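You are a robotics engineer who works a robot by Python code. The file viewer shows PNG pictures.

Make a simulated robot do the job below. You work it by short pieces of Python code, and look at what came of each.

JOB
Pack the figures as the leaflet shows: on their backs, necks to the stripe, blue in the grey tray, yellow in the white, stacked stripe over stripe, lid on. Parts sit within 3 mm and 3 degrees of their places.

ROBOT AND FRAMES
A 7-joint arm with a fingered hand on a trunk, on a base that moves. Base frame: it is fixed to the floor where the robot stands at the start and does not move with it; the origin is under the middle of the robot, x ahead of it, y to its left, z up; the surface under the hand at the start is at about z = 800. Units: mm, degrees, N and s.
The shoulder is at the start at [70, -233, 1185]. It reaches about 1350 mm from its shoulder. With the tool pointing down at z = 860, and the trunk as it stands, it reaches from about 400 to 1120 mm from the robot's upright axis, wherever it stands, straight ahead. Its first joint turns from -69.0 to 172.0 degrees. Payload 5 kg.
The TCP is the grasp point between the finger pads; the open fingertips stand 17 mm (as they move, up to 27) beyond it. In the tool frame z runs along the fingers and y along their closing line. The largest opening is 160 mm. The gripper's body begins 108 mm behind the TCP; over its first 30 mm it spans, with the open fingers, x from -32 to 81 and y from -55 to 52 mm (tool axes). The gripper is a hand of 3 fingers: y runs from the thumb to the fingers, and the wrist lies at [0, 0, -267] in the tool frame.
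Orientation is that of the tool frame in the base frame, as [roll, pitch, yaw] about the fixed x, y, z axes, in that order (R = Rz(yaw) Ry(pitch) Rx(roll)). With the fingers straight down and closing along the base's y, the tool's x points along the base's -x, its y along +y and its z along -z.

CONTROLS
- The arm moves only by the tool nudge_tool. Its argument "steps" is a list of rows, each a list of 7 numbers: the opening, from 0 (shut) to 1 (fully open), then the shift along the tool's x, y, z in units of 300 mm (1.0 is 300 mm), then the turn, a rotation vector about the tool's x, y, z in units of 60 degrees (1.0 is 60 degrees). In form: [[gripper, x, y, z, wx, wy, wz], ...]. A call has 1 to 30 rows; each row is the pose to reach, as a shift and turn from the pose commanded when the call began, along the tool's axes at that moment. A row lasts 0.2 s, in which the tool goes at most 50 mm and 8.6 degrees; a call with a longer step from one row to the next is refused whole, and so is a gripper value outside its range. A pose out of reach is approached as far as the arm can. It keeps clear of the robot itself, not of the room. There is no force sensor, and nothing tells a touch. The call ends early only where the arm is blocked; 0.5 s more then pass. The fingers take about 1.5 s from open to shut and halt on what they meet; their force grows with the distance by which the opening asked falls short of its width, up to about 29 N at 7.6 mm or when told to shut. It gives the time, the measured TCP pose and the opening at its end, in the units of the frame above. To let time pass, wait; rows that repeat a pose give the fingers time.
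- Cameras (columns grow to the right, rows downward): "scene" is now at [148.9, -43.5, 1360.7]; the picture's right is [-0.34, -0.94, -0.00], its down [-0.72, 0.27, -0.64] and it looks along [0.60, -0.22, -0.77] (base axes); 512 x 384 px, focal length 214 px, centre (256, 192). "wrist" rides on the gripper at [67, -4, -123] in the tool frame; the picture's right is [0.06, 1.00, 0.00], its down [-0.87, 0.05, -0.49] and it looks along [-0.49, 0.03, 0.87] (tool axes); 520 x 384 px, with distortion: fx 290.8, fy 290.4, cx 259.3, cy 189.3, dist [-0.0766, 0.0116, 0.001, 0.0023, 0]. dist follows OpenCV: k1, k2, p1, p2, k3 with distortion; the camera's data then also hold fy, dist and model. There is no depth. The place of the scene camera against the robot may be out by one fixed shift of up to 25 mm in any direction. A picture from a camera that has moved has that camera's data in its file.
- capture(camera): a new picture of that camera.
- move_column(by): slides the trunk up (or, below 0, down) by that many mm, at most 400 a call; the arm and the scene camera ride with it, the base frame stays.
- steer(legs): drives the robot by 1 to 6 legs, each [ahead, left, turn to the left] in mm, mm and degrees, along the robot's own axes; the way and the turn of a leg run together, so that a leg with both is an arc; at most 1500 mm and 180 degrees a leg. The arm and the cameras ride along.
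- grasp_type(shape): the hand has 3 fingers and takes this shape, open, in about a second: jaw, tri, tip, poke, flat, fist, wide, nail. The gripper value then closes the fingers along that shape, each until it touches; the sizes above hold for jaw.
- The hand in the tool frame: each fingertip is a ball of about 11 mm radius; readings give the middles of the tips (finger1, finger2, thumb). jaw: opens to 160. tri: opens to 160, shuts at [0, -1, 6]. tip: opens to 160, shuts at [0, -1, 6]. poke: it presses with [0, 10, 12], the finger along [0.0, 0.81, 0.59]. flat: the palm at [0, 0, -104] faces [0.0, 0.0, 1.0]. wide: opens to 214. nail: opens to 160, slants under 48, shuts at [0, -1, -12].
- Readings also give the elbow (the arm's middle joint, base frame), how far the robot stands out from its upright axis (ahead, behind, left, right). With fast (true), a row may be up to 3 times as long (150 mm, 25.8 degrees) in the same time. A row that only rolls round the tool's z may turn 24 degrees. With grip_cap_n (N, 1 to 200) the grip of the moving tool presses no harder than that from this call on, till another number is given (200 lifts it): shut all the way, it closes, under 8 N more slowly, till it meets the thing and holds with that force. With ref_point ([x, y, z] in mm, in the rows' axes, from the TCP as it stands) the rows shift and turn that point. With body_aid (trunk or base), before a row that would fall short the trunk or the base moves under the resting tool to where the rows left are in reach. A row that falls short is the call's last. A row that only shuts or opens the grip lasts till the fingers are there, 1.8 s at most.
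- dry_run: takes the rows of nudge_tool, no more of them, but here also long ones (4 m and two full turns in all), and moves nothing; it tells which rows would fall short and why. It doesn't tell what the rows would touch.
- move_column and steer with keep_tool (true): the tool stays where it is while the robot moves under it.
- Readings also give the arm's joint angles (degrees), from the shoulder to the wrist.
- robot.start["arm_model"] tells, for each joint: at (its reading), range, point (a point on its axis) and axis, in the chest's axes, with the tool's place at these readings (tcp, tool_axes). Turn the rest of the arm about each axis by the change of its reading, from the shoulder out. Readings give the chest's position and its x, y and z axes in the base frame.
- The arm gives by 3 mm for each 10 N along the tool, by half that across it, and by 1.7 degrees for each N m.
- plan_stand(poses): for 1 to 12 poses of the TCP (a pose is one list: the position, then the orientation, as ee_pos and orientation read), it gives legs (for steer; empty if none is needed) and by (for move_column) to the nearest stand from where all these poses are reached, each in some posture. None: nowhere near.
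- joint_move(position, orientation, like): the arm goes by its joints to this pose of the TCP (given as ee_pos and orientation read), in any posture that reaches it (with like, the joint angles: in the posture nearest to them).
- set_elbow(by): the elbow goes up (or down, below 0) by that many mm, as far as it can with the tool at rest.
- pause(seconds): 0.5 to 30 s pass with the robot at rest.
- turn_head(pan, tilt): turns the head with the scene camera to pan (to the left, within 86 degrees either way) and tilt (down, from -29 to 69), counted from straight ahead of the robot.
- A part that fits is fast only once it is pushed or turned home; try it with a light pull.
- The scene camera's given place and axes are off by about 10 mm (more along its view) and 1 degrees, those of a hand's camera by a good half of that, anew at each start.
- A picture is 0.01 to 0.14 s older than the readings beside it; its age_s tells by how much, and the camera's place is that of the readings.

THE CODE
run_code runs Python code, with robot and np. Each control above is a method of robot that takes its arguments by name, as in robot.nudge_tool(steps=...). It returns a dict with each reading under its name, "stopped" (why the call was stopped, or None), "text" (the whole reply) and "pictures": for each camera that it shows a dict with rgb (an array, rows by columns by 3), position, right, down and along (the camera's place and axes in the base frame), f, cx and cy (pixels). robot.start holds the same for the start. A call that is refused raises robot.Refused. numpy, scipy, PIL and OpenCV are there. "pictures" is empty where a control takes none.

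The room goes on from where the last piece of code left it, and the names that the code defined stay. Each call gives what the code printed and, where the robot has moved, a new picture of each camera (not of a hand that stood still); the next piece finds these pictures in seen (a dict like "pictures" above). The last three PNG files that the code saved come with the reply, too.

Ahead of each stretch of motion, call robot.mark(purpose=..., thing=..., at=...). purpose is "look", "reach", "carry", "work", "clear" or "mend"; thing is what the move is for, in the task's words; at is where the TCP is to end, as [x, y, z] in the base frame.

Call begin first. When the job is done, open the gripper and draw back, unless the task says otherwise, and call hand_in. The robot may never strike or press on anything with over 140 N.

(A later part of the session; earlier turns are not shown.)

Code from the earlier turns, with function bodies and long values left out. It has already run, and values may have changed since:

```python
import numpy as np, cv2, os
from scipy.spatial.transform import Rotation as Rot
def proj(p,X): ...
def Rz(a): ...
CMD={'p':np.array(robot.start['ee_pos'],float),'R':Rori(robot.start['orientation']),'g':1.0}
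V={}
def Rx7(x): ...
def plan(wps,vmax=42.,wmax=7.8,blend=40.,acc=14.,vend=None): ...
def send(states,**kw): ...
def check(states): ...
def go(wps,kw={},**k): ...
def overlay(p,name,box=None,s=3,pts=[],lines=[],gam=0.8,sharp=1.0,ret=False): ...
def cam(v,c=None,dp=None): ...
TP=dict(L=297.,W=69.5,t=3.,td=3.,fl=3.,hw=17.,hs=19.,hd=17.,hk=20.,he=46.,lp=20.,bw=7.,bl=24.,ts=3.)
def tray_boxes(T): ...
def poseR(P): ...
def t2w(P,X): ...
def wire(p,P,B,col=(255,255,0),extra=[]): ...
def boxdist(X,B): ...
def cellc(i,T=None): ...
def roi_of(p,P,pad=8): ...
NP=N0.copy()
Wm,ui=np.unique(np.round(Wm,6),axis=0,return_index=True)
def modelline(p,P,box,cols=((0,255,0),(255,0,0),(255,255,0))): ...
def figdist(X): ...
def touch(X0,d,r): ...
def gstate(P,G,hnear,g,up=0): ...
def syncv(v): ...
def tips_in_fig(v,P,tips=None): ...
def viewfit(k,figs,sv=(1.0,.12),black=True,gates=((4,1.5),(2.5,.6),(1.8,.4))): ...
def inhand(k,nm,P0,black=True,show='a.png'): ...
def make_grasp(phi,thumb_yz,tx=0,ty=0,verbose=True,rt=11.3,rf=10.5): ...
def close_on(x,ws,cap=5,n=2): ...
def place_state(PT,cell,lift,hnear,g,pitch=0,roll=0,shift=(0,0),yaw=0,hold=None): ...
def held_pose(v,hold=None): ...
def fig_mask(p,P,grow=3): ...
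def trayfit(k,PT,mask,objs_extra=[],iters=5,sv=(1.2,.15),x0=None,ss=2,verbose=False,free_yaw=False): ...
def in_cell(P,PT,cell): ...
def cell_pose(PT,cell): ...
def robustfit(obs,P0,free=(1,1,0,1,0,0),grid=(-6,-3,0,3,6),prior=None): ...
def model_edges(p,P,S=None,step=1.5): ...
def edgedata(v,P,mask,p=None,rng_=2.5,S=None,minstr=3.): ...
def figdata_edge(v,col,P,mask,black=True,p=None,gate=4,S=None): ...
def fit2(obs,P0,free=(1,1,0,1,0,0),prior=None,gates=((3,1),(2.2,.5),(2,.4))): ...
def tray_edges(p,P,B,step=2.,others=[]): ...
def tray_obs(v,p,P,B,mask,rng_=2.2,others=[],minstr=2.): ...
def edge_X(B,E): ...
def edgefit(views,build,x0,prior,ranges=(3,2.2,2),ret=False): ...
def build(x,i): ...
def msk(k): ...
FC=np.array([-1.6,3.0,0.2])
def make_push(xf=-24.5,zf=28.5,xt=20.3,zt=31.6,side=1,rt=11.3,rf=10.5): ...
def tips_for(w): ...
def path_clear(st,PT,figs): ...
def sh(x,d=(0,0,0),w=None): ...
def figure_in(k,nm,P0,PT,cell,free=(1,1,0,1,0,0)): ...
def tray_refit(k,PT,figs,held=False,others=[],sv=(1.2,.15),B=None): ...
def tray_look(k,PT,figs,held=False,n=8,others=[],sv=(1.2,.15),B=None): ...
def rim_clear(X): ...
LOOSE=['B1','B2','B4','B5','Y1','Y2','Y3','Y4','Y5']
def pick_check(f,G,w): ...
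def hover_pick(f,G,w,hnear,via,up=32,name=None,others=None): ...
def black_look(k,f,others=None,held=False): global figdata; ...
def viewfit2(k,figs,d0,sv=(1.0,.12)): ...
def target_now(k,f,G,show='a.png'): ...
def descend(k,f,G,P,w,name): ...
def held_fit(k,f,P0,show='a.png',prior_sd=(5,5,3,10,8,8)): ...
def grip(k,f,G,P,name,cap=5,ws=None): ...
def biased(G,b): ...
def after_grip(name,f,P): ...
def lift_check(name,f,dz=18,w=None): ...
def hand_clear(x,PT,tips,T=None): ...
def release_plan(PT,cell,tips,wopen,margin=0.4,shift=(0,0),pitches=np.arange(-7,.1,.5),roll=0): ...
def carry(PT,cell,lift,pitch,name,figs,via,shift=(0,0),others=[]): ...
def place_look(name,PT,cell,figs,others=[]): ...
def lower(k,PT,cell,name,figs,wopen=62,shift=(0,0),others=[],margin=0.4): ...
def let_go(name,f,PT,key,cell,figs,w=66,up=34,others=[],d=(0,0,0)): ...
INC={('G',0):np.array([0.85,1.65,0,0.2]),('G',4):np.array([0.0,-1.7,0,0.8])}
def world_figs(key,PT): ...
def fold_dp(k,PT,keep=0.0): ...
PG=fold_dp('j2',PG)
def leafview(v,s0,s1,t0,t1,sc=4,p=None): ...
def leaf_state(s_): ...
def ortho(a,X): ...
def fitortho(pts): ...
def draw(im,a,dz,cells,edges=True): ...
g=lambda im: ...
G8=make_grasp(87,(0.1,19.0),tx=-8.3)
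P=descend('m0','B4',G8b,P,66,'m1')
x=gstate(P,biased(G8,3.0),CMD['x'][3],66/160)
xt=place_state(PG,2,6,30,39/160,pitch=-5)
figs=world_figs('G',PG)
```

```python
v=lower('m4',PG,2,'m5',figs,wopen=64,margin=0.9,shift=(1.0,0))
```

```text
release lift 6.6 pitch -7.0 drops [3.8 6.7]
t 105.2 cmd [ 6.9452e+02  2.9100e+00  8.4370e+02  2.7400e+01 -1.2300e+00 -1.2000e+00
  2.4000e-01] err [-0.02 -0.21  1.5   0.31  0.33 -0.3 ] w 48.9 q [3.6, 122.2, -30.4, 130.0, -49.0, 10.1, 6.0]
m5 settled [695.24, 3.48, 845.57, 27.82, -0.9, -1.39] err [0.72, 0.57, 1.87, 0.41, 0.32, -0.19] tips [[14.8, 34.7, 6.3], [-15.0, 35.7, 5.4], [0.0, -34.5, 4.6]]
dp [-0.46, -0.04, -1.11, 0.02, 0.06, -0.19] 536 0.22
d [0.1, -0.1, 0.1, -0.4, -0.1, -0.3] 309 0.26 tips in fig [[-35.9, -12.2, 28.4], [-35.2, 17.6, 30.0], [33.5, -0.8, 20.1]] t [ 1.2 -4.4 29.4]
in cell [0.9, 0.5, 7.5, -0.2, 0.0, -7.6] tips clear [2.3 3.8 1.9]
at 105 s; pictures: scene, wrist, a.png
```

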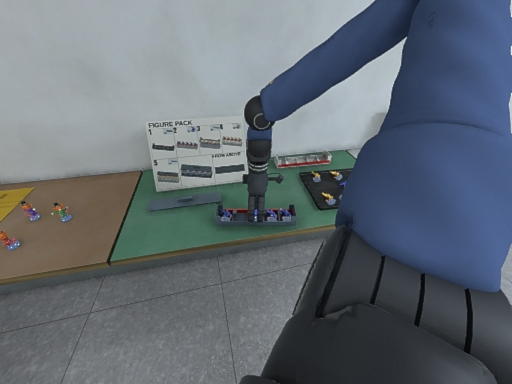

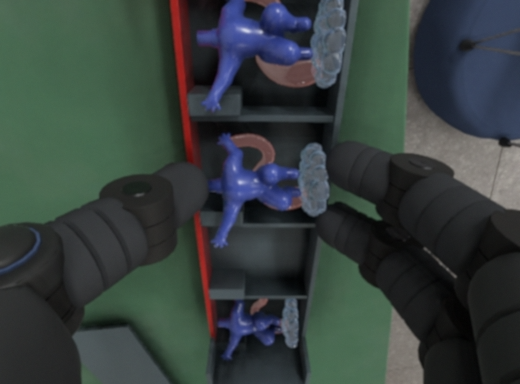

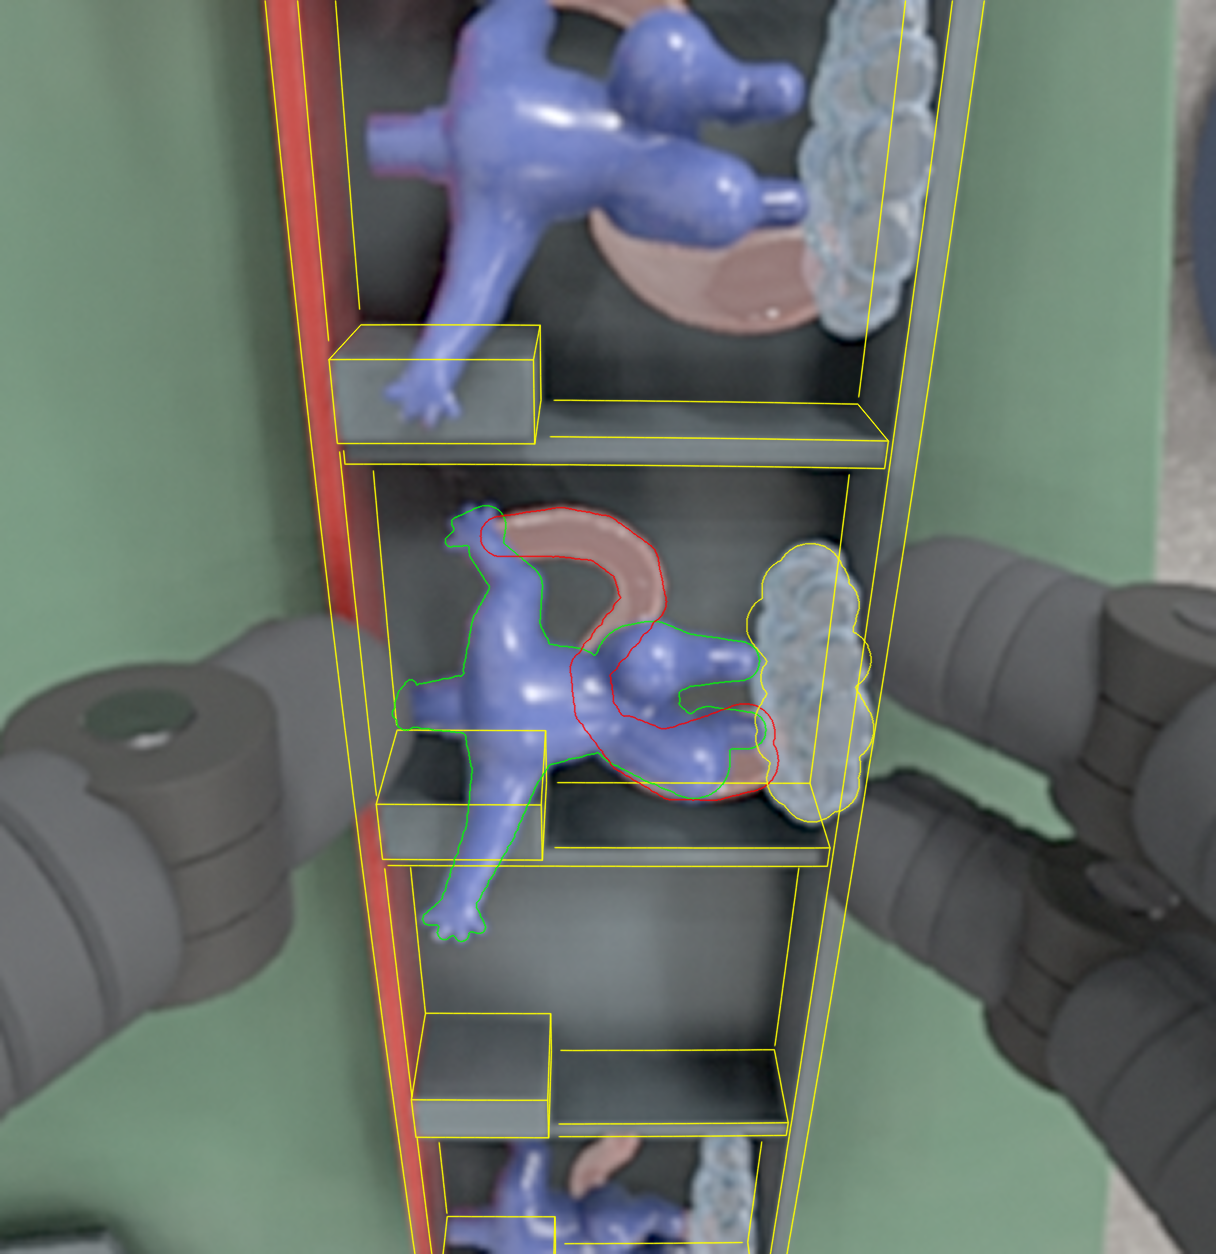

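```python
syncv(V['m5'])
P=let_go('m6','B4',PG,'G',2,figs,w=66,up=34)
```

```text
t 107.5 cmd [ 6.9478e+02  3.4400e+00  8.7846e+02  2.7620e+01 -9.5000e-01 -1.3500e+00
  4.1000e-01] err [-0.68 -0.54  1.94  0.09  0.15 -0.15] w 65.2 q [6.0, 124.8, -30.0, 130.4, -49.8, 13.6, 6.2]
m6 settled [695.03, 3.21, 878.3, 27.93, -0.85, -1.5] err [0.25, -0.23, -0.16, 0.3, 0.1, -0.15] tips [[15.4, 43.1, 6.2], [-14.9, 42.8, 5.8], [0.2, -45.2, 5.1]]
dp [0.01, -0.09, 0.17, 0.04, 0.09, -0.28] 636 0.17
B4 cell 2 [-0.1, -2.2, 0.0, 2.1, 0.0, 0.0] 306 0.19 free [-0.3, -2.2, 0.0, 2.4, 0.2, 0.5] 0.17
at 108 s; pictures: scene, wrist, a.png
```

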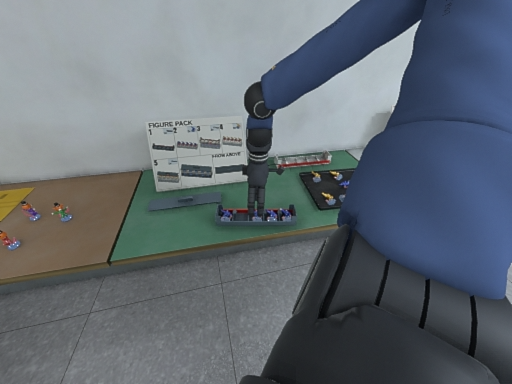

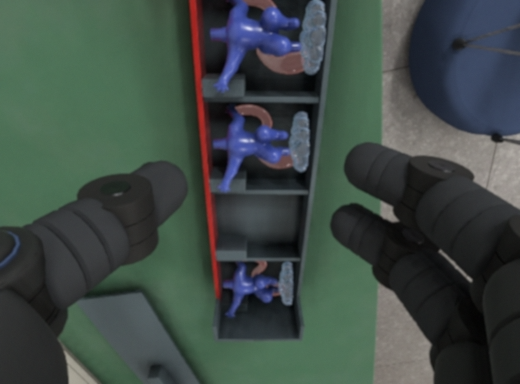

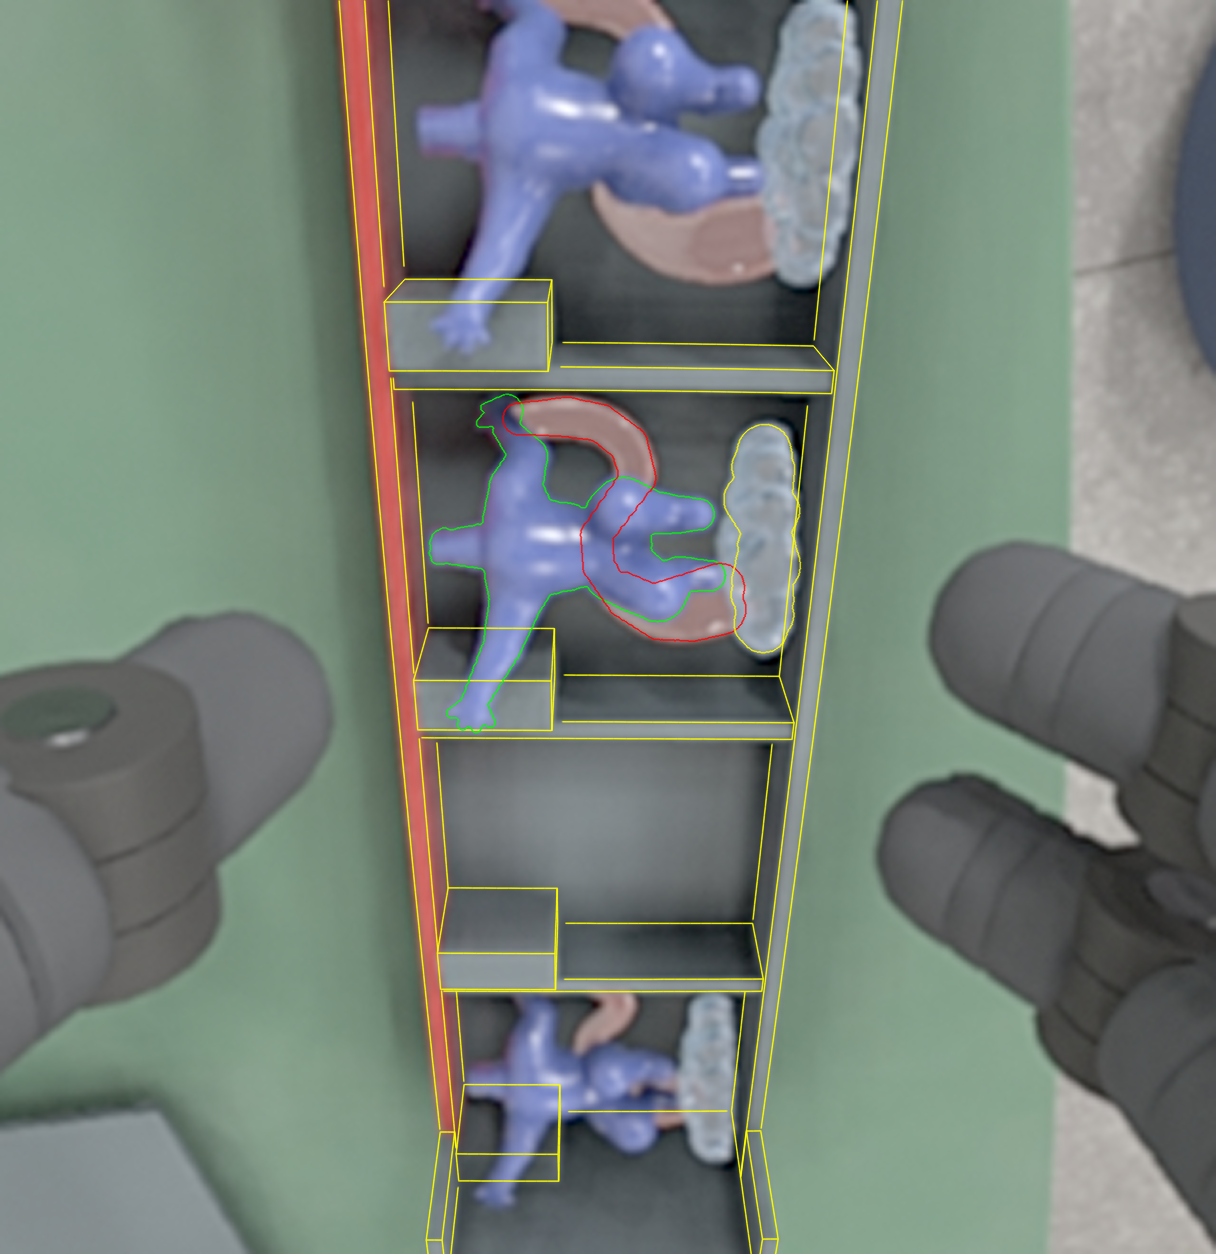

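```python
INC[('G',2)]=np.array([-0.2,-2.2,0,2.2])
figure_in('m6','B5',cell_pose(PG,1),PG,1);figure_in('m6','B1',cell_pose(PG,4),PG,4)
S=Wm@NP
low=S[np.argsort(S[:,2]-S[:,3])[:14]];print(np.round(np.c_[low,low[:,2]-low[:,3]],1))
B=tray_boxes(TP)
def f2t(X,cell,inc): return (np.asarray(X)-FC*[1,1,1])@Rz(inc[3]).T+cellc(cell)+[inc[0],inc[1],0]
def t2f(X,cell,inc): return (np.asarray(X)-cellc(cell)-[inc[0],inc[1],0])@Rz(inc[3])+FC
for z in (24,26,28,30):
    print('z',z)
    for xx in range(-28,30,4):
        X,n=touch(np.array([xx,-50.,z]),np.array([0,1.,0]),11)
        if X is None: continue
        Xt=f2t(X,2,INC[('G',2)]);c=boxdist(Xt[None],B)[0]-11;nb=figdist(t2f(Xt,1,INC[('G',1)])[None])[0][0]-11
        print('  ',np.round(X,1),np.round(n,2),'tray %.1f nb %.1f'%(c,nb))
```

```text
B5 cell 1 [-1.9, -0.1, 0.0, 0.3, 0.0, 0.0] 283 0.17 free [-2.1, -0.0, -0.6, 0.3, 0.1, 0.5] 0.17
B1 cell 4 [0.3, -1.5, 0.0, 0.6, 0.0, 0.0] 186 0.28 free [0.3, -1.8, 0.0, 0.5, -1.0, -0.1] 0.28
[[  0.5   4.9   2.7   2.7   0.1]
 [ -0.8   3.    2.9   2.7   0.2]
 [ -2.2   1.1   3.    2.7   0.2]
 [ -3.6  -0.9   3.1   2.8   0.3]
 [ -4.9  -2.8   3.2   2.8   0.4]
 [ -6.3  -4.7   3.3   2.9   0.4]
 [ -6.   -5.7   3.3   2.9   0.5]
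 [-24.   -1.2   4.6   4.1   0.5]
 [ -5.8  -6.6   3.4   2.9   0.5]
 [ -5.6  -7.5   3.5   2.9   0.6]
 [ -5.3  -8.4   3.5   2.9   0.6]
 [ -5.1  -9.4   3.6   3.    0.6]
 [ -4.8 -10.3   3.7   3.    0.7]
 [ -4.  -11.1   3.8   3.    0.8]]
z 24
   [-28.  -24.3  24. ] [-0.23 -0.93  0.29] tray -3.4 nb 2.4
   [-24.  -24.6  24. ] [ 0.05 -0.96  0.29] tray -3.4 nb 2.5
   [-20.  -23.8  24. ] [ 0.33 -0.9   0.29] tray -3.4 nb 4.4
   [-16.  -21.6  24. ] [ 0.61 -0.74  0.29] tray -3.4 nb 6.3
   [-12.  -19.8  24. ] [-0.56 -0.83  0.01] tray -3.2 nb 8.3
   [ -8.  -21.7  24. ] [-0.3  -0.95  0.01] tray -3.4 nb 7.2
   [ -4.  -22.4  24. ] [-0.04 -1.    0.01] tray -3.4 nb 7.9
   [  0. -22.  24.] [ 0.22 -0.98  0.01] tray -3.4 nb 6.7
   [  4.  -20.5  24. ] [ 0.48 -0.88  0.01] tray -3.6 nb 4.9
   [  8.  -19.6  24. ] [-0.29 -0.79  0.54] tray -3.3 nb 3.5
   [ 12.  -20.4  24. ] [-0.02 -0.84  0.54] tray -3.8 nb 1.8
   [ 16.  -19.8  24. ] [ 0.25 -0.81  0.54] tray -3.2 nb 1.9
   [ 20.  -17.8  24. ] [ 0.52 -0.66  0.54] tray -1.8 nb 4.3
   [ 24.  -12.8  24. ] [ 0.75 -0.5   0.43] tray -3.6 nb 9.8
   [ 28.  -11.6  24. ] [ 0.34 -0.83  0.44] tray -5.4 nb 12.3
z 26
   [-28.  -23.5  26. ] [-0.23 -0.87  0.43] tray -1.6 nb 4.0
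   [-24.  -23.9  26. ] [ 0.05 -0.9   0.43] tray -1.4 nb 4.0
   [-20. -23.  26.] [ 0.33 -0.84  0.43] tray -1.4 nb 5.9
   [-16.  -20.6  26. ] [ 0.61 -0.67  0.43] tray -1.4 nb 8.2
   [-12.  -19.6  26. ] [-0.56 -0.82  0.14] tray -1.2 nb 9.5
   [ -8.  -21.5  26. ] [-0.3  -0.94  0.14] tray -1.4 nb 8.4
   [ -4.  -22.2  26. ] [-0.04 -0.99  0.14] tray -1.4 nb 9.0
   [  0.  -21.9  26. ] [ 0.22 -0.97  0.14] tray -1.4 nb 6.2
   [  4.  -20.4  26. ] [ 0.48 -0.87  0.14] tray -2.1 nb 4.3
   [  8. -18.  26.] [-0.29 -0.68  0.67] tray -0.8 nb 4.3
   [ 12.  -18.8  26. ] [-0.02 -0.74  0.67] tray -1.3 nb 2.5
   [ 16.  -18.2  26. ] [ 0.25 -0.7   0.67] tray -0.7 nb 2.6
   [ 20.  -15.7  26. ] [ 0.52 -0.53  0.67] tray 0.6 nb 5.4
   [ 24.  -11.2  26. ] [ 0.  -0.8  0.6] tray -2.0 nb 10.8
   [ 28.  -10.4  26. ] [ 0.31 -0.78  0.54] tray -3.4 nb 12.9
z 28
   [-28.  -22.3  28. ] [-0.23 -0.79  0.57] tray 0.0 nb 5.6
   [-24.  -22.8  28. ] [ 0.05 -0.82  0.57] tray 0.6 nb 5.5
   [-20.  -21.8  28. ] [ 0.33 -0.76  0.57] tray 0.6 nb 7.5
   [-16. -19.  28.] [ 0.61 -0.56  0.57] tray 0.9 nb 10.7
   [-12. -19.  28.] [-0.56 -0.78  0.27] tray 0.9 nb 11.0
   [ -8.  -21.1  28. ] [-0.3  -0.91  0.27] tray 0.6 nb 10.0
   [ -4.  -21.8  28. ] [-0.04 -0.96  0.27] tray 0.6 nb 9.2
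   [  0.  -21.4  28. ] [ 0.22 -0.94  0.27] tray 0.6 nb 6.1
   [  4.  -19.9  28. ] [ 0.48 -0.84  0.27] tray -0.2 nb 4.3
   [  8.  -16.5  28. ] [ 0.74 -0.62  0.27] tray 1.7 nb 5.2
   [ 12.  -16.7  28. ] [-0.01 -0.67  0.74] tray 1.7 nb 4.1
   [ 16. -16.  28.] [ 0.25 -0.62  0.74] tray 2.3 nb 4.3
   [ 20.  -13.4  28. ] [ 0.5  -0.54  0.68] tray 2.0 nb 7.2
   [24.  -9.5 28. ] [-0.02 -0.71  0.71] tray -0.2 nb 12.0
   [28.  -8.6 28. ] [ 0.31 -0.64  0.71] tray -1.4 nb 14.2
z 30
   [-28.  -20.6  30. ] [-0.23 -0.67  0.7 ] tray 1.8 nb 7.8
   [-24.  -21.1  30. ] [ 0.05 -0.71  0.71] tray 2.6 nb 7.6
   [-20. -20.  30.] [ 0.33 -0.63  0.71] tray 2.7 nb 9.7
   [-16.  -17.4  30. ] [ 0.59 -0.74  0.33] tray 3.2 nb 13.1
   [-12.  -18.2  30. ] [-0.56 -0.72  0.4 ] tray 3.0 nb 12.9
   [ -8.  -20.3  30. ] [-0.3  -0.86  0.4 ] tray 2.7 nb 11.8
   [ -4.  -21.1  30. ] [-0.04 -0.91  0.4 ] tray 2.6 nb 9.4
   [  0.  -20.8  30. ] [ 0.22 -0.89  0.4 ] tray 2.5 nb 6.4
   [  4. -19.  30.] [ 0.48 -0.78  0.4 ] tray 1.9 nb 4.8
   [  8.  -15.4  30. ] [ 0.74 -0.54  0.4 ] tray 3.9 nb 6.2
   [ 12.  -14.8  30. ] [ 0.07 -0.81  0.58] tray 4.5 nb 5.8
   [ 16.  -13.8  30. ] [ 0.29 -0.77  0.58] tray 5.2 nb 6.2
   [ 20.  -11.6  30. ] [ 0.5  -0.65  0.57] tray 3.6 nb 8.8
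   [24.  -6.9 30. ] [ 0.72 -0.39  0.58] tray 1.6 nb 14.3
   [28.  -5.5 30. ] [ 0.31 -0.38  0.87] tray 0.6 nb 16.9
at 108 s; pictures: none, as the robot has not moved
```

```python
def make_push2(xa=-29.3,za=30.,side=-1,w=70,tx=8,rf=10.6):
    d=np.array([0,-side,0.]);A,na=touch(np.array([xa,side*50.,za]),d,rf);xb=xa+30
    for _ in range(3):
        Bq,nb=touch(np.array([xb,side*50.,za]),d,rf);xb=xa+np.sqrt(900-(Bq[1]-A[1])**2)
    e=(Bq-A)*(-side);phi=np.degrees(np.arctan2(-e[1],-e[0]))%360
    if side>0 and phi>180: phi-=360
    R=Rx7([0,0,0,phi,tx,0]);tcp=(A+Bq)/2-R@[0,w/2+10.6,6.1]
    print('A',np.round(A,1),np.round(na,2),'B',np.round(Bq,1),np.round(nb,2),'phi %.1f'%phi,'thumb',np.round(tcp+R@tips_for(w)[2],1))
    return dict(R=R,tcp=tcp,w=w,phi=phi)
GQ=make_push2()
ey=poseR(PG)[:,1];Pt=cell_pose(PG,2);figs=world_figs('G',PG)
xe=gstate(Pt,GQ,110,70/160);xs=sh(xe,-ey*5.5);xh=sh(xs,(0,0,17))
for o in path_clear([xh,sh(xs,(0,0,8)),xs,sh(xe,-ey*2.5),xe],PG,figs): print(o)
syncv(V['m6']);print(CMD['x'],xh)
robot.mark(purpose='mend',thing='blue figure',at=[float(q) for q in xe[:3]])
a=CMD['x']+(xh-CMD['x'])*.8;a[2]=CMD['x'][2]
st=plan([a,xh],blend=20,acc=12)
print(np.min([o[1] for o in path_clear(st,PG,figs)],0),np.min([o[0] for o in path_clear(st,PG,figs)],0),check(st))
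```

```text
A [-29.3 -19.4  30. ] [-0.33 -0.61  0.73] B [  0.7 -20.1  30. ] [ 0.27 -0.87  0.41] phi 178.7 thumb [-12.2  71.2  44. ]
([17.9, 18.1, 35.7], [12.4, 12.9, 40.4])
([9.3, 9.1, 27.7], [7.0, 6.3, 34.8])
([2.1, 1.3, 21.2], [2.9, 1.7, 30.9])
([2.9, 1.3, 21.2], [0.2, -0.2, 28.2])
([3.4, 1.3, 20.7], [-1.9, -2.3, 26.1])
[ 6.95043644e+02  3.12022395e+00  8.78464338e+02  2.76449575e+01
 -9.23358489e-01 -1.44433382e+00  4.12500000e-01] [7.04857102e+02 2.14272914e+01 8.66638111e+02 1.19219975e+02
 8.00000000e+00 5.40704040e-16 4.37500000e-01]
[12.4 12.9 27.9] [17.9 18.1 35.7] (True, 'every row is in reach')
at 108 s; pictures: scene, wrist
```

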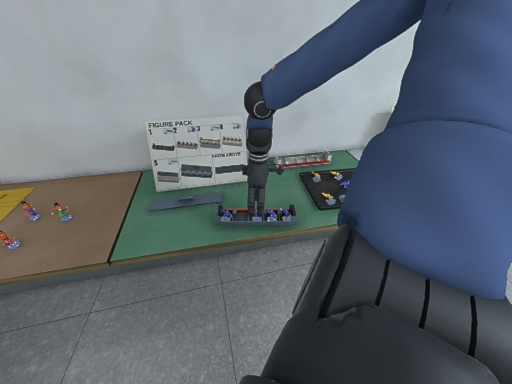

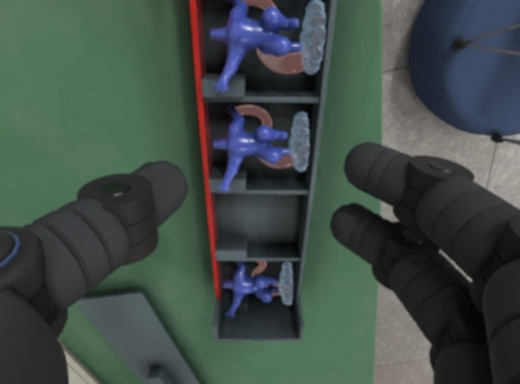

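```python
r=send(st)
v=tray_look('m7',PG,figs);P,P6=figure_in('m7','B4',figs[-1],PG,2);p=cam(v)
print(np.round(tips_in_fig(v,P),1))
tipl=[(proj(p,v['tp']+v['dp'][:3]+v['tips']@(Rot.from_rotvec(v['dp'][3:],degrees=True).as_matrix()@v['tR']).T),(255,0,255))]
overlay(v,'a.png',(130,60,450,300),4,pts=tipl,lines=wire(p,PG,tray_boxes(TP))+modelline(p,P,roi_of(p,P)),gam=0.55)
```

```text
t 110.9 cmd [7.0486e+02 2.1430e+01 8.6664e+02 1.1922e+02 8.0000e+00 0.0000e+00
 4.4000e-01] err [-0.46 -0.53  0.06  0.19 -0.4   0.1 ] w 69.2 q [6.5, 126.5, -34.7, 132.6, -39.5, 10.0, -84.8]
m7 settled [703.8, 21.33, 865.97, 119.5, 7.78, 0.11] err [-1.06, -0.1, -0.67, 0.28, -0.22, 0.11] tips [[15.2, 44.8, 6.5], [-15.3, 44.6, 5.4], [0.2, -46.8, 5.0]]
dp [2.07, -1.13, -0.27, 0.01, 0.03, -0.23] 835 0.2
B4 cell 2 [0.2, -2.0, 0.0, 1.9, 0.0, 0.0] 264 0.2 free [0.1, -2.0, -0.1, 1.9, 0.2, 0.2] 0.19
[[  1.5 -22.6  46. ]
 [-29.  -20.9  47.1]
 [ -8.5  68.6  59.8]]
at 111 s; pictures: scene, wrist, a.png
```

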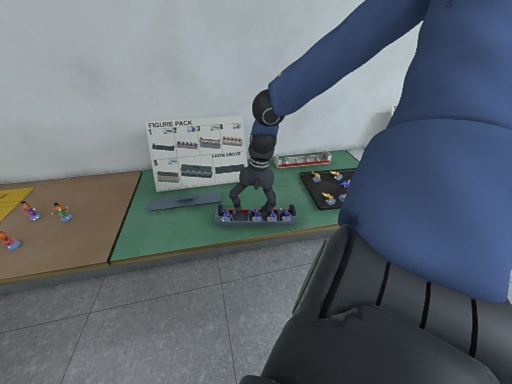

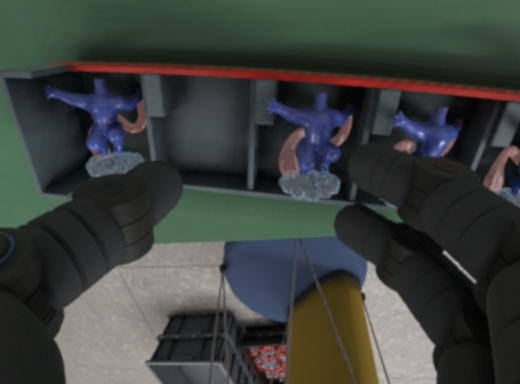

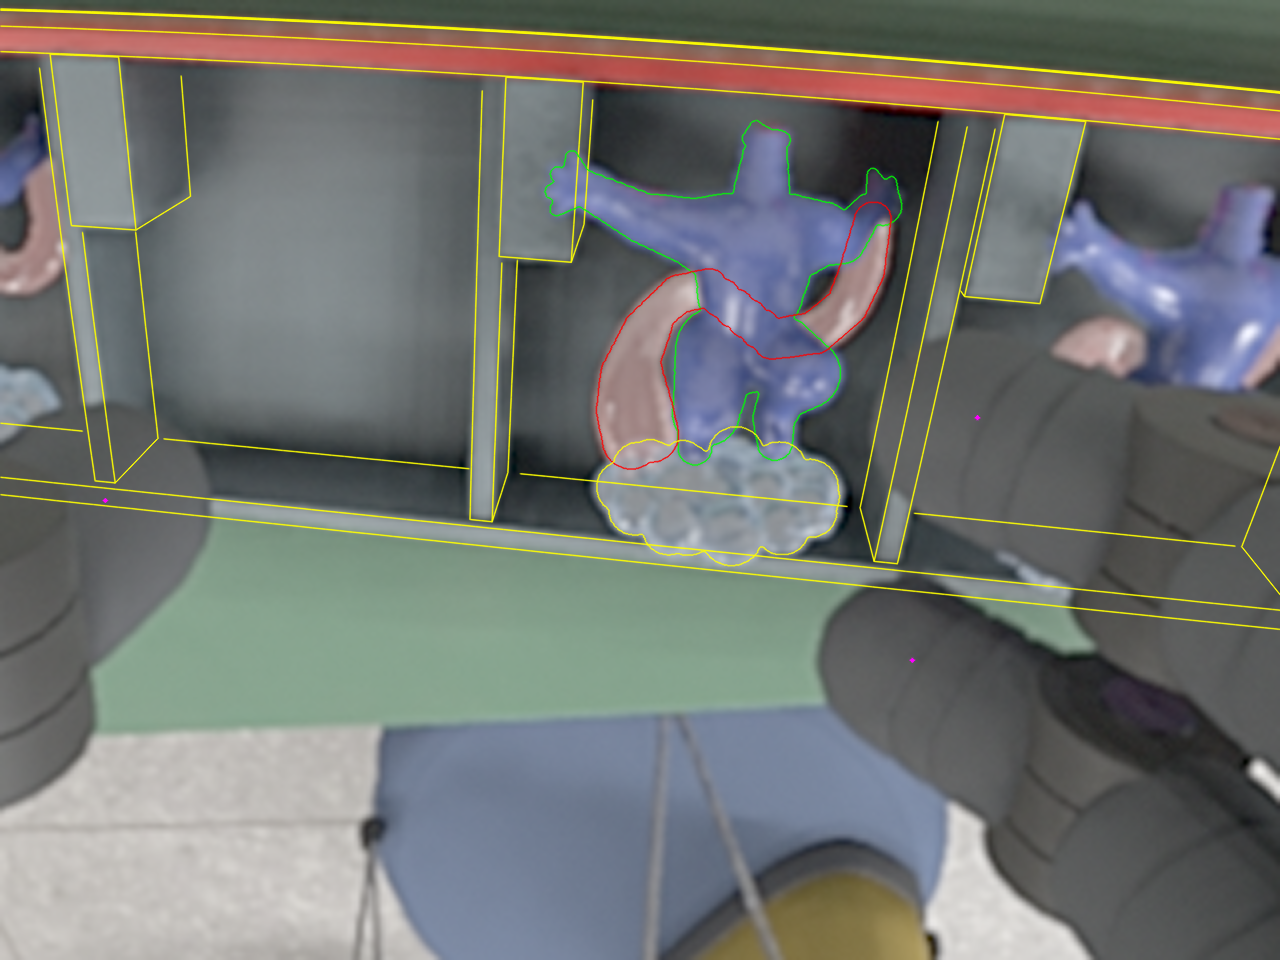

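```python
syncv(V['m7']);INC[('G',2)]=np.array([0.1,-2.1,0,2.0]);figs=world_figs('G',PG)
r=go([sh(xs,(0,0,6)),xs],acc=4,blend=4,vend=2.5)
v=tray_look('m8',PG,figs);P,P6=figure_in('m8','B4',figs[-1],PG,2);p=cam(v)
print(np.round(tips_in_fig(v,P),1),np.round(tips_in_fig(v,Pt,tips_for(70)),1))
def tiplist(v,tips=None): return [(proj(cam(v),v['tp']+v['dp'][:3]+(v['tips'] if tips is None else tips)@(Rot.from_rotvec(v['dp'][3:],degrees=True).as_matrix()@v['tR']).T),(255,0,255))]
overlay(v,'a.png',(200,80,420,270),5.5,pts=tiplist(v,tips_for(70)),lines=wire(p,PG,tray_boxes(TP))+modelline(p,P,roi_of(p,P)),gam=0.55)
```

```text
t 112.2 cmd [7.0486e+02 2.1430e+01 8.4964e+02 1.1922e+02 8.0000e+00 0.0000e+00
 4.4000e-01] err [-1.86 -0.53  2.46  0.09 -0.3   0.1 ] w 69.2 q [5.7, 125.1, -35.1, 132.6, -39.3, 8.3, -85.0]
m8 settled [702.75, 22.58, 850.29, 119.46, 7.69, -0.02] err [-2.11, 1.15, 0.65, 0.24, -0.31, -0.02] tips [[15.2, 44.8, 6.5], [-15.3, 44.6, 5.4], [0.2, -46.8, 5.0]]
dp [1.67, -0.99, 0.09, 0.08, -0.18, -0.31] 612 0.24
B4 cell 2 [0.3, -2.1, 0.0, 1.9, 0.0, 0.0] 307 0.22 free [0.2, -2.0, 0.1, 1.9, 0.3, 0.3] 0.22
[[ -0.6 -23.   30.5]
 [-31.  -21.2  31.7]
 [-10.4  68.2  44.6]] [[  0.3 -25.9  30.8]
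 [-29.7 -25.2  30.8]
 [-12.5  65.4  44.6]]
at 112 s; pictures: scene, wrist, a.png
```

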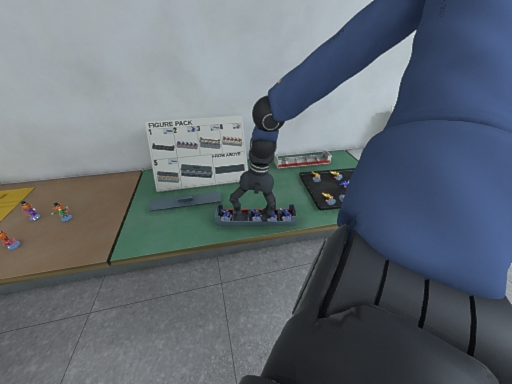

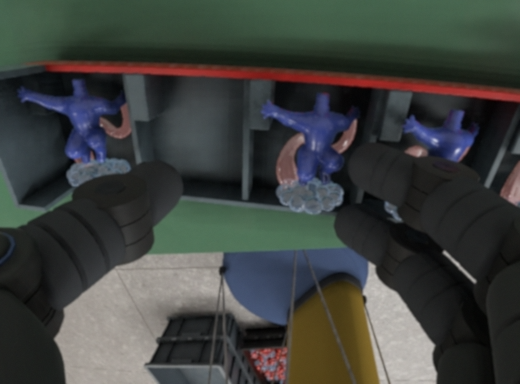

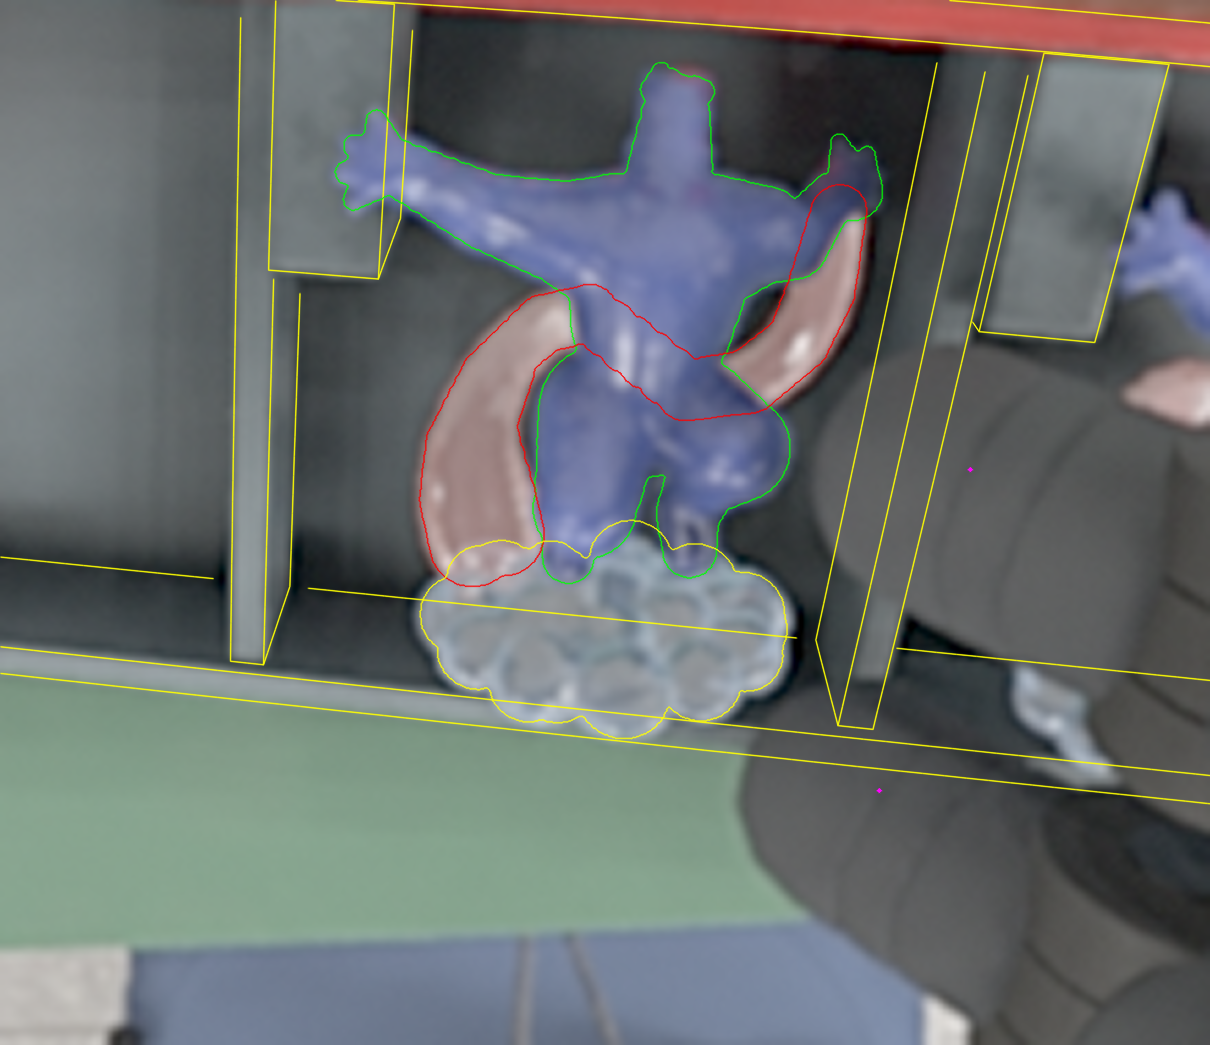

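```python
syncv(V['m8']);x0=CMD['x'].copy();x1=sh(xe,ey*0.2+[0,0,-0.2])
st=[x0+(x1-x0)*a for a in (.25,.5,.72,.9,1)]
for s_,a in zip(st,(.6,1,1,1,1)): s_[2]=x0[2]+(x1[2]-x0[2])*a
r=send(st)
v=tray_look('m9',PG,figs);P,P6=figure_in('m9','B4',Pt,PG,2);p=cam(v)
print(np.round(tips_in_fig(v,P),1),np.round(tips_in_fig(v,Pt,tips_for(70)),1))
overlay(v,'a.png',(200,80,420,270),5.5,pts=tiplist(v,tips_for(70)),lines=wire(p,PG,tray_boxes(TP))+modelline(p,P,roi_of(p,P)),gam=0.55)
```

```text
t 113.6 cmd [7.0977e+02 2.4330e+01 8.4944e+02 1.1922e+02 8.0000e+00 0.0000e+00
 4.4000e-01] err [-1.47  0.27  1.66  0.07 -0.   -0.1 ] w 69.1 q [5.3, 124.7, -34.4, 132.4, -39.4, 8.2, -84.8]
m9 settled [706.5, 25.12, 849.32, 119.47, 8.16, -0.21] err [-3.26, 0.8, -0.12, 0.25, 0.16, -0.21] tips [[15.2, 44.8, 6.5], [-15.3, 44.6, 5.4], [0.2, -46.8, 5.0]]
dp [2.51, -1.04, 0.51, -0.1, 0.03, -0.29] 529 0.24
B4 cell 2 [0.9, -0.4, 0.0, -3.0, 0.0, 0.0] 289 0.2 free [1.1, -0.6, 0.4, -2.9, -0.8, -0.2] 0.2
[[  0.9 -19.3  29.8]
 [-29.6 -20.1  31. ]
 [-16.6  70.7  44.2]] [[  0.5 -20.7  30.1]
 [-29.5 -19.9  30.2]
 [-12.3  70.6  44.3]]
at 114 s; pictures: scene, wrist, a.png
```

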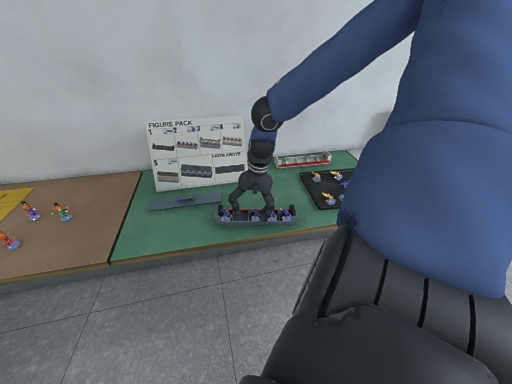

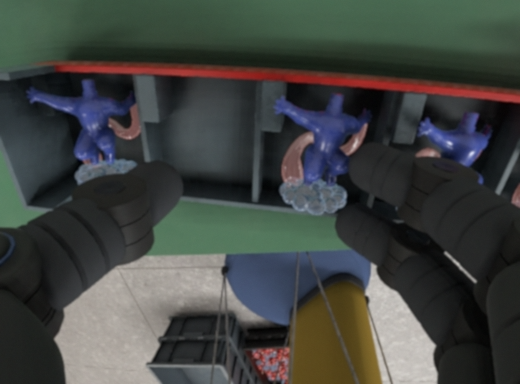

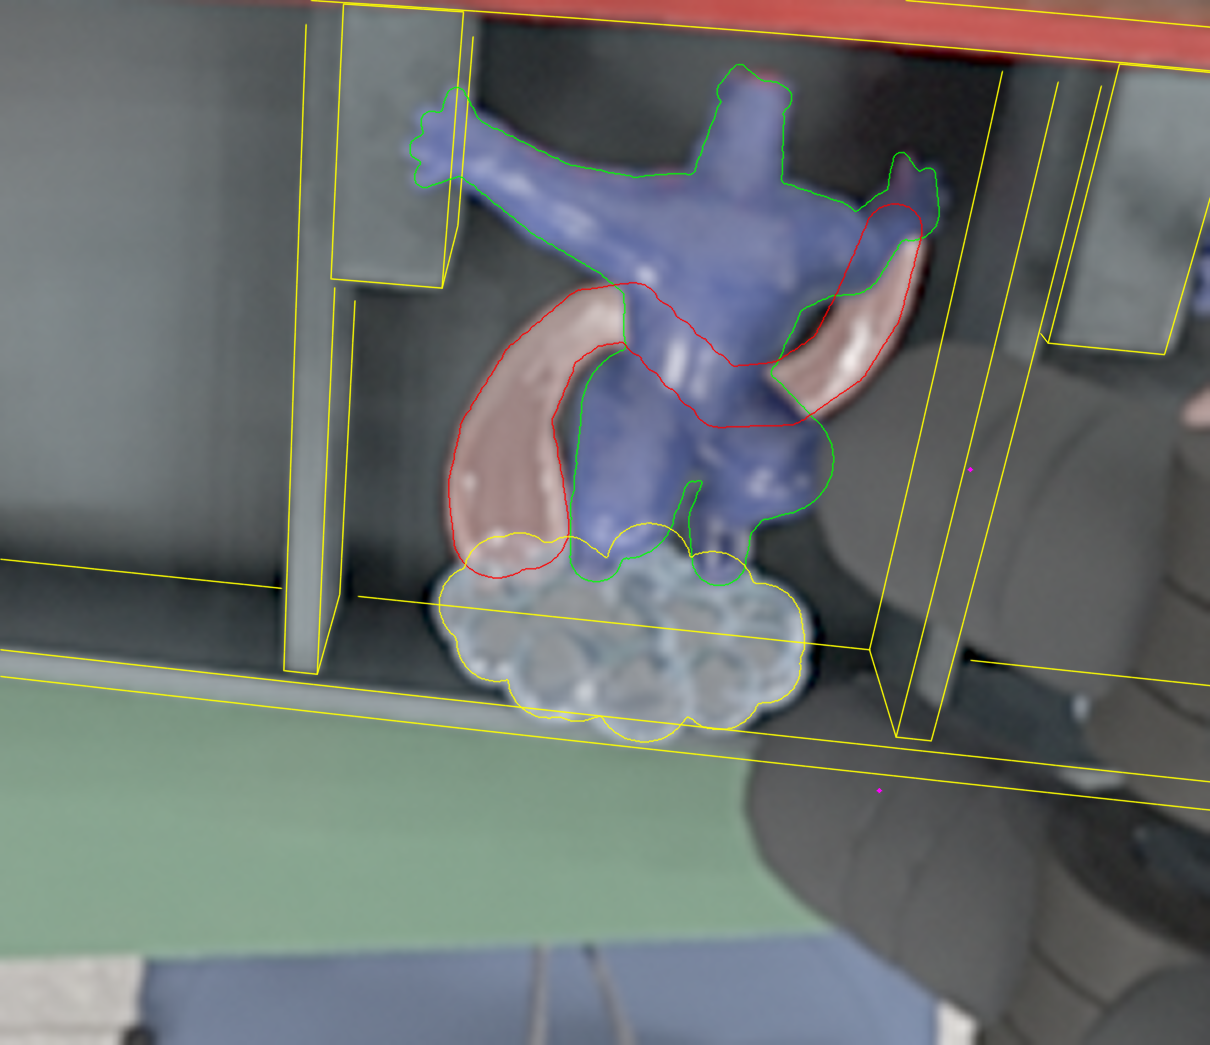

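```python
INC[('G',2)]=np.array([1.0,-0.5,0,-3.0]);figs=world_figs('G',PG);Pc=figs[-1]
for z in (28.5,29.5):
    for xx in (10,11,12,13,14,15,16,17,18):
        X,n=touch(np.array([xx,-50.,z]),np.array([0,1.,0]),10.6);print(np.round(X,1),np.round(n,2))
syncv(V['m9']);x0=CMD['x'].copy()
def ball_state(Xw,h,tx,w,k=0,ty=0):
    x=np.r_[0,0,0,h,tx,ty,w/160];x[:3]=Xw-Rx7(x)@tips_for(w)[k];return x
C,n=touch(np.array([13.5,-50.,29.3]),np.array([0,1.,0]),10.6)
hs_=PG[3]+178.7
st=[ball_state(t2w(Pc,X),hs_+dh,8,70) for X,dh in (((1.2,-21.5,30.2),1),((4,-22,30.2),4),((8,-20.5,30),8),((12,-18.8,29.5),10.5),(C+[0,-2.2,0],12),(C,12),(C+[0,1.6,0],12))]
for o in path_clear([x0]+st,PG,figs): print(o)
print([o[1] for o in path_clear([x0]+st,PG,[f for f in figs if f is not Pc])])
```

```text
[ 10.  -15.4  28.5] [-0.13 -0.67  0.73]
[ 11.  -15.5  28.5] [-0.06 -0.68  0.73]
[ 12.  -15.5  28.5] [ 0.   -0.69  0.73]
[ 13.  -15.5  28.5] [ 0.07 -0.68  0.73]
[ 14.  -15.4  28.5] [ 0.13 -0.67  0.73]
[ 15.  -15.1  28.5] [ 0.19 -0.66  0.73]
[ 16.  -14.8  28.5] [ 0.26 -0.64  0.73]
[ 17.  -14.3  28.5] [ 0.32 -0.61  0.73]
[ 18.  -13.7  28.5] [ 0.39 -0.57  0.73]
[ 10.  -14.6  29.5] [-0.04 -0.83  0.56]
[ 11.  -14.7  29.5] [ 0.02 -0.83  0.56]
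[ 12.  -14.6  29.5] [ 0.07 -0.83  0.56]
[ 13.  -14.5  29.5] [ 0.13 -0.82  0.56]
[ 14.  -14.3  29.5] [ 0.18 -0.81  0.56]
[ 15.  -14.   29.5] [ 0.24 -0.79  0.56]
[ 16.  -13.7  29.5] [ 0.29 -0.77  0.56]
[ 17.  -13.3  29.5] [ 0.35 -0.75  0.56]
[ 18.  -12.8  29.5] [ 0.4  -0.72  0.56]
([3.3, 1.4, 21.2], [0.1, 1.3, 26.7])
([3.0, 1.6, 20.6], [1.5, 2.4, 28.2])
([1.7, 2.7, 19.4], [2.9, 3.6, 28.9])
([1.6, 2.8, 18.1], [3.1, 4.2, 28.6])
([2.0, 2.3, 17.8], [3.0, 4.8, 28.2])
([3.1, 2.1, 17.3], [1.5, 4.5, 27.0])
([4.6, 2.4, 17.3], [0.1, 3.0, 25.2])
([5.6, 2.9, 17.4], [-1.2, 2.1, 24.0])
[[8.5, 12.2, 26.7], [7.1, 10.3, 28.2], [4.6, 8.0, 28.9], [3.1, 7.7, 28.6], [3.1, 9.0, 28.2], [4.6, 10.6, 27.0], [6.7, 12.3, 25.2], [8.2, 13.6, 24.0]]
at 114 s; pictures: none, as the robot has not moved
```

```python
st[-1]=ball_state(t2w(Pc,C+[0,1.3,0]),hs_+12,8,70);st[-2]=ball_state(t2w(Pc,C+[0,-.3,0]),hs_+12,8,70)
robot.mark(purpose='mend',thing='blue figure',at=[float(q) for q in st[-1][:3]])
r=send(st)
v=tray_look('m10',PG,figs);P,P6=figure_in('m10','B4',Pt,PG,2);p=cam(v)
print(np.round(tips_in_fig(v,P,tips_for(70)),1),np.round(C,1))
overlay(v,'a.png',(200,80,420,270),5.5,pts=tiplist(v,tips_for(70)),lines=wire(p,PG,tray_boxes(TP))+modelline(p,P,roi_of(p,P)),gam=0.55)
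```

```text
t 115.5 cmd [7.1320e+02 2.1600e+01 8.4894e+02 1.3126e+02 8.0000e+00 0.0000e+00
 4.4000e-01] err [-1.1   0.5   0.06  0.16  0.3   0.2 ] w 69.9 q [3.9, 125.0, -33.9, 131.0, -38.4, 10.5, -97.2]
m10 settled [711.11, 22.58, 849.24, 131.62, 8.3, 0.06] err [-2.08, 0.98, 0.3, 0.37, 0.3, 0.06] tips [[15.2, 44.8, 6.5], [-14.4, 46.4, 5.4], [0.2, -46.8, 5.0]]
dp [2.55, -0.97, -0.81, 0.03, 0.1, -0.3] 424 0.24
B4 cell 2 [1.0, 0.5, 0.0, -0.2, 0.0, 0.0] 251 0.2 free [0.8, 0.5, 0.1, -0.1, 0.1, 0.4] 0.18
[[ 13.1 -14.4  28.6]
 [-16.3 -20.1  28.6]
 [-18.8  72.   43. ]] [ 13.5 -14.5  29.3]
at 115 s; pictures: scene, wrist, a.png
```

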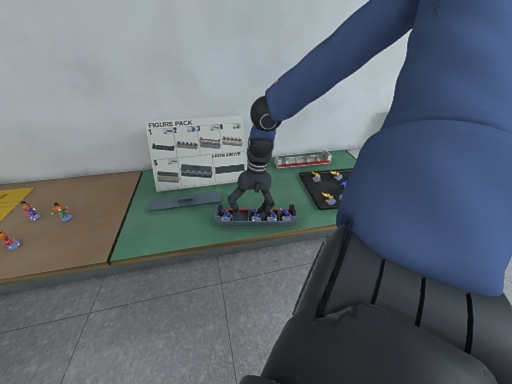

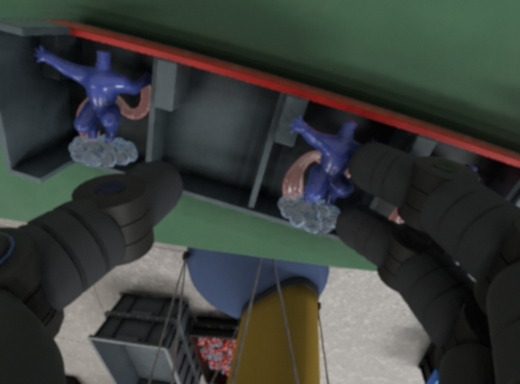

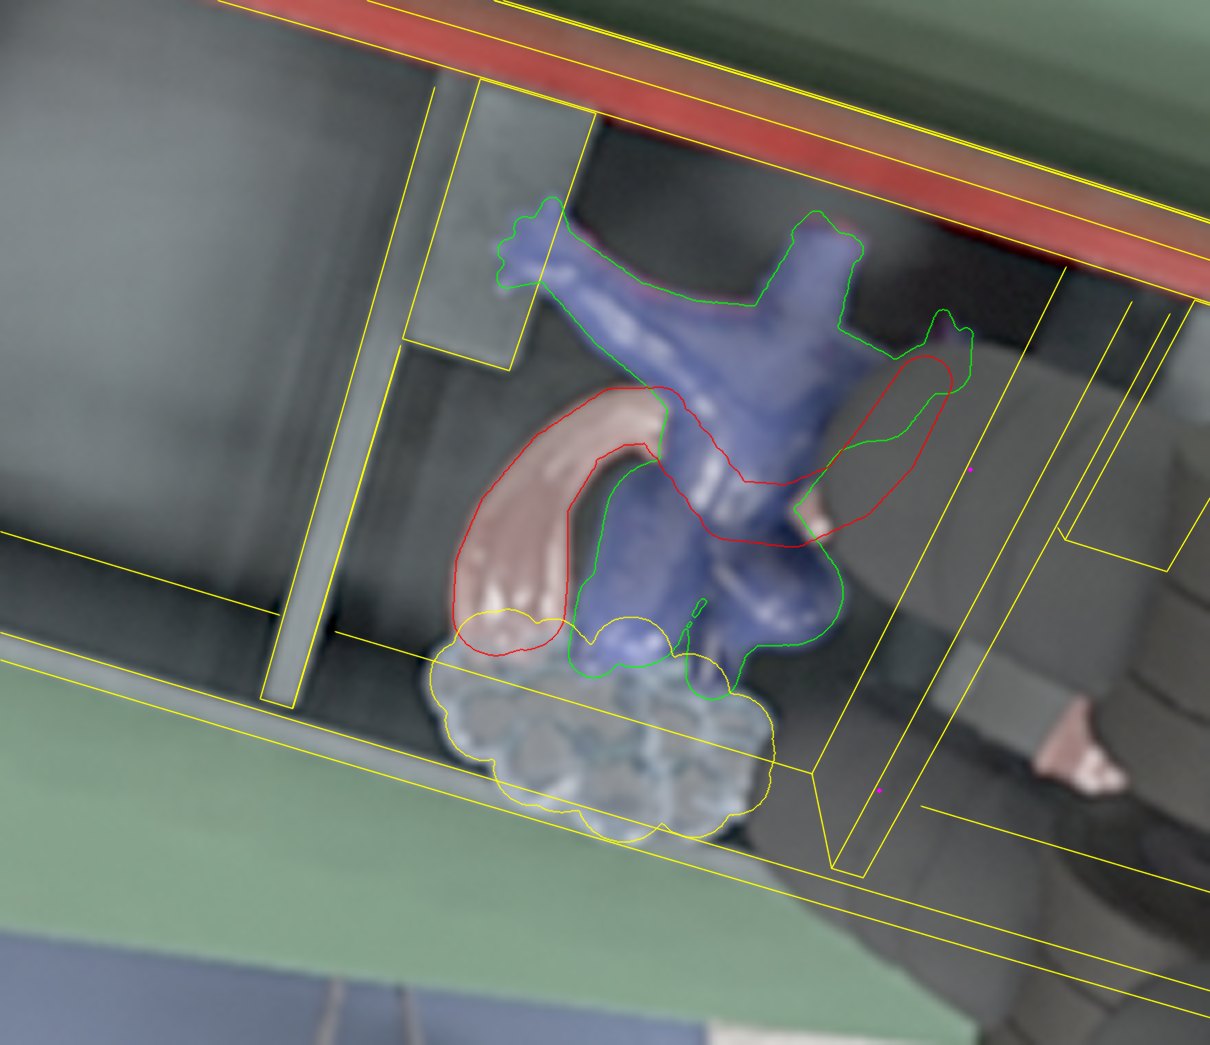

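```python
syncv(V['m10']);x0=CMD['x'].copy()
st=[sh(x0,-ey*.8+[0,0,2]),sh(x0,-ey*1.5+[0,0,8]),sh(x0,-ey*1.5+[0,0,18]),sh(x0,-ey*2+[0,0,29],66),sh(x0,-ey*5+[0,0,36],66)]
robot.mark(purpose='clear',thing='blue figure',at=[float(q) for q in st[-1][:3]])
r=send(st)
INC[('G',2)]=np.array([0.9,0.5,0,-0.15]);figs=world_figs('G',PG)
v=tray_look('m11',PG,figs)
for nm,c in (('B4',2),('B5',1),('B1',4)): figure_in('m11',nm,cell_pose(PG,c),PG,c)
```

```text
t 116.8 cmd [ 7.0936e+02  1.9070e+01  8.8443e+02  1.3132e+02  8.2400e+00 -2.0000e-02
  4.1000e-01] err [-1.26  1.63  0.97  0.1   0.06  0.32] w 66.2 q [7.1, 128.1, -34.4, 131.6, -38.8, 14.1, -97.0]
m11 settled [706.86, 20.52, 884.54, 131.52, 8.31, 0.15] err [-2.5, 1.46, 0.11, 0.2, 0.06, 0.17] tips [[15.1, 42.8, 5.6], [-14.1, 44.0, 6.3], [0.2, -44.9, 5.0]]
dp [2.73, -1.19, -0.09, 0.05, 0.08, -0.23] 970 0.18
B4 cell 2 [0.9, 0.6, 0.0, -0.2, 0.0, 0.0] 230 0.2 free [0.9, 0.7, 0.3, -0.2, 0.1, 0.2] 0.19
B5 cell 1 [-1.7, 0.1, 0.0, -0.0, 0.0, 0.0] 46 0.2 free [-0.3, 2.8, 2.8, -0.9, 1.8, -1.8] 0.13
B1 cell 4 [0.5, -2.0, 0.0, 0.3, 0.0, 0.0] 232 0.17 free [0.1, -1.6, -0.5, 0.5, 0.3, 0.6] 0.17
at 117 s; pictures: scene, wrist
```

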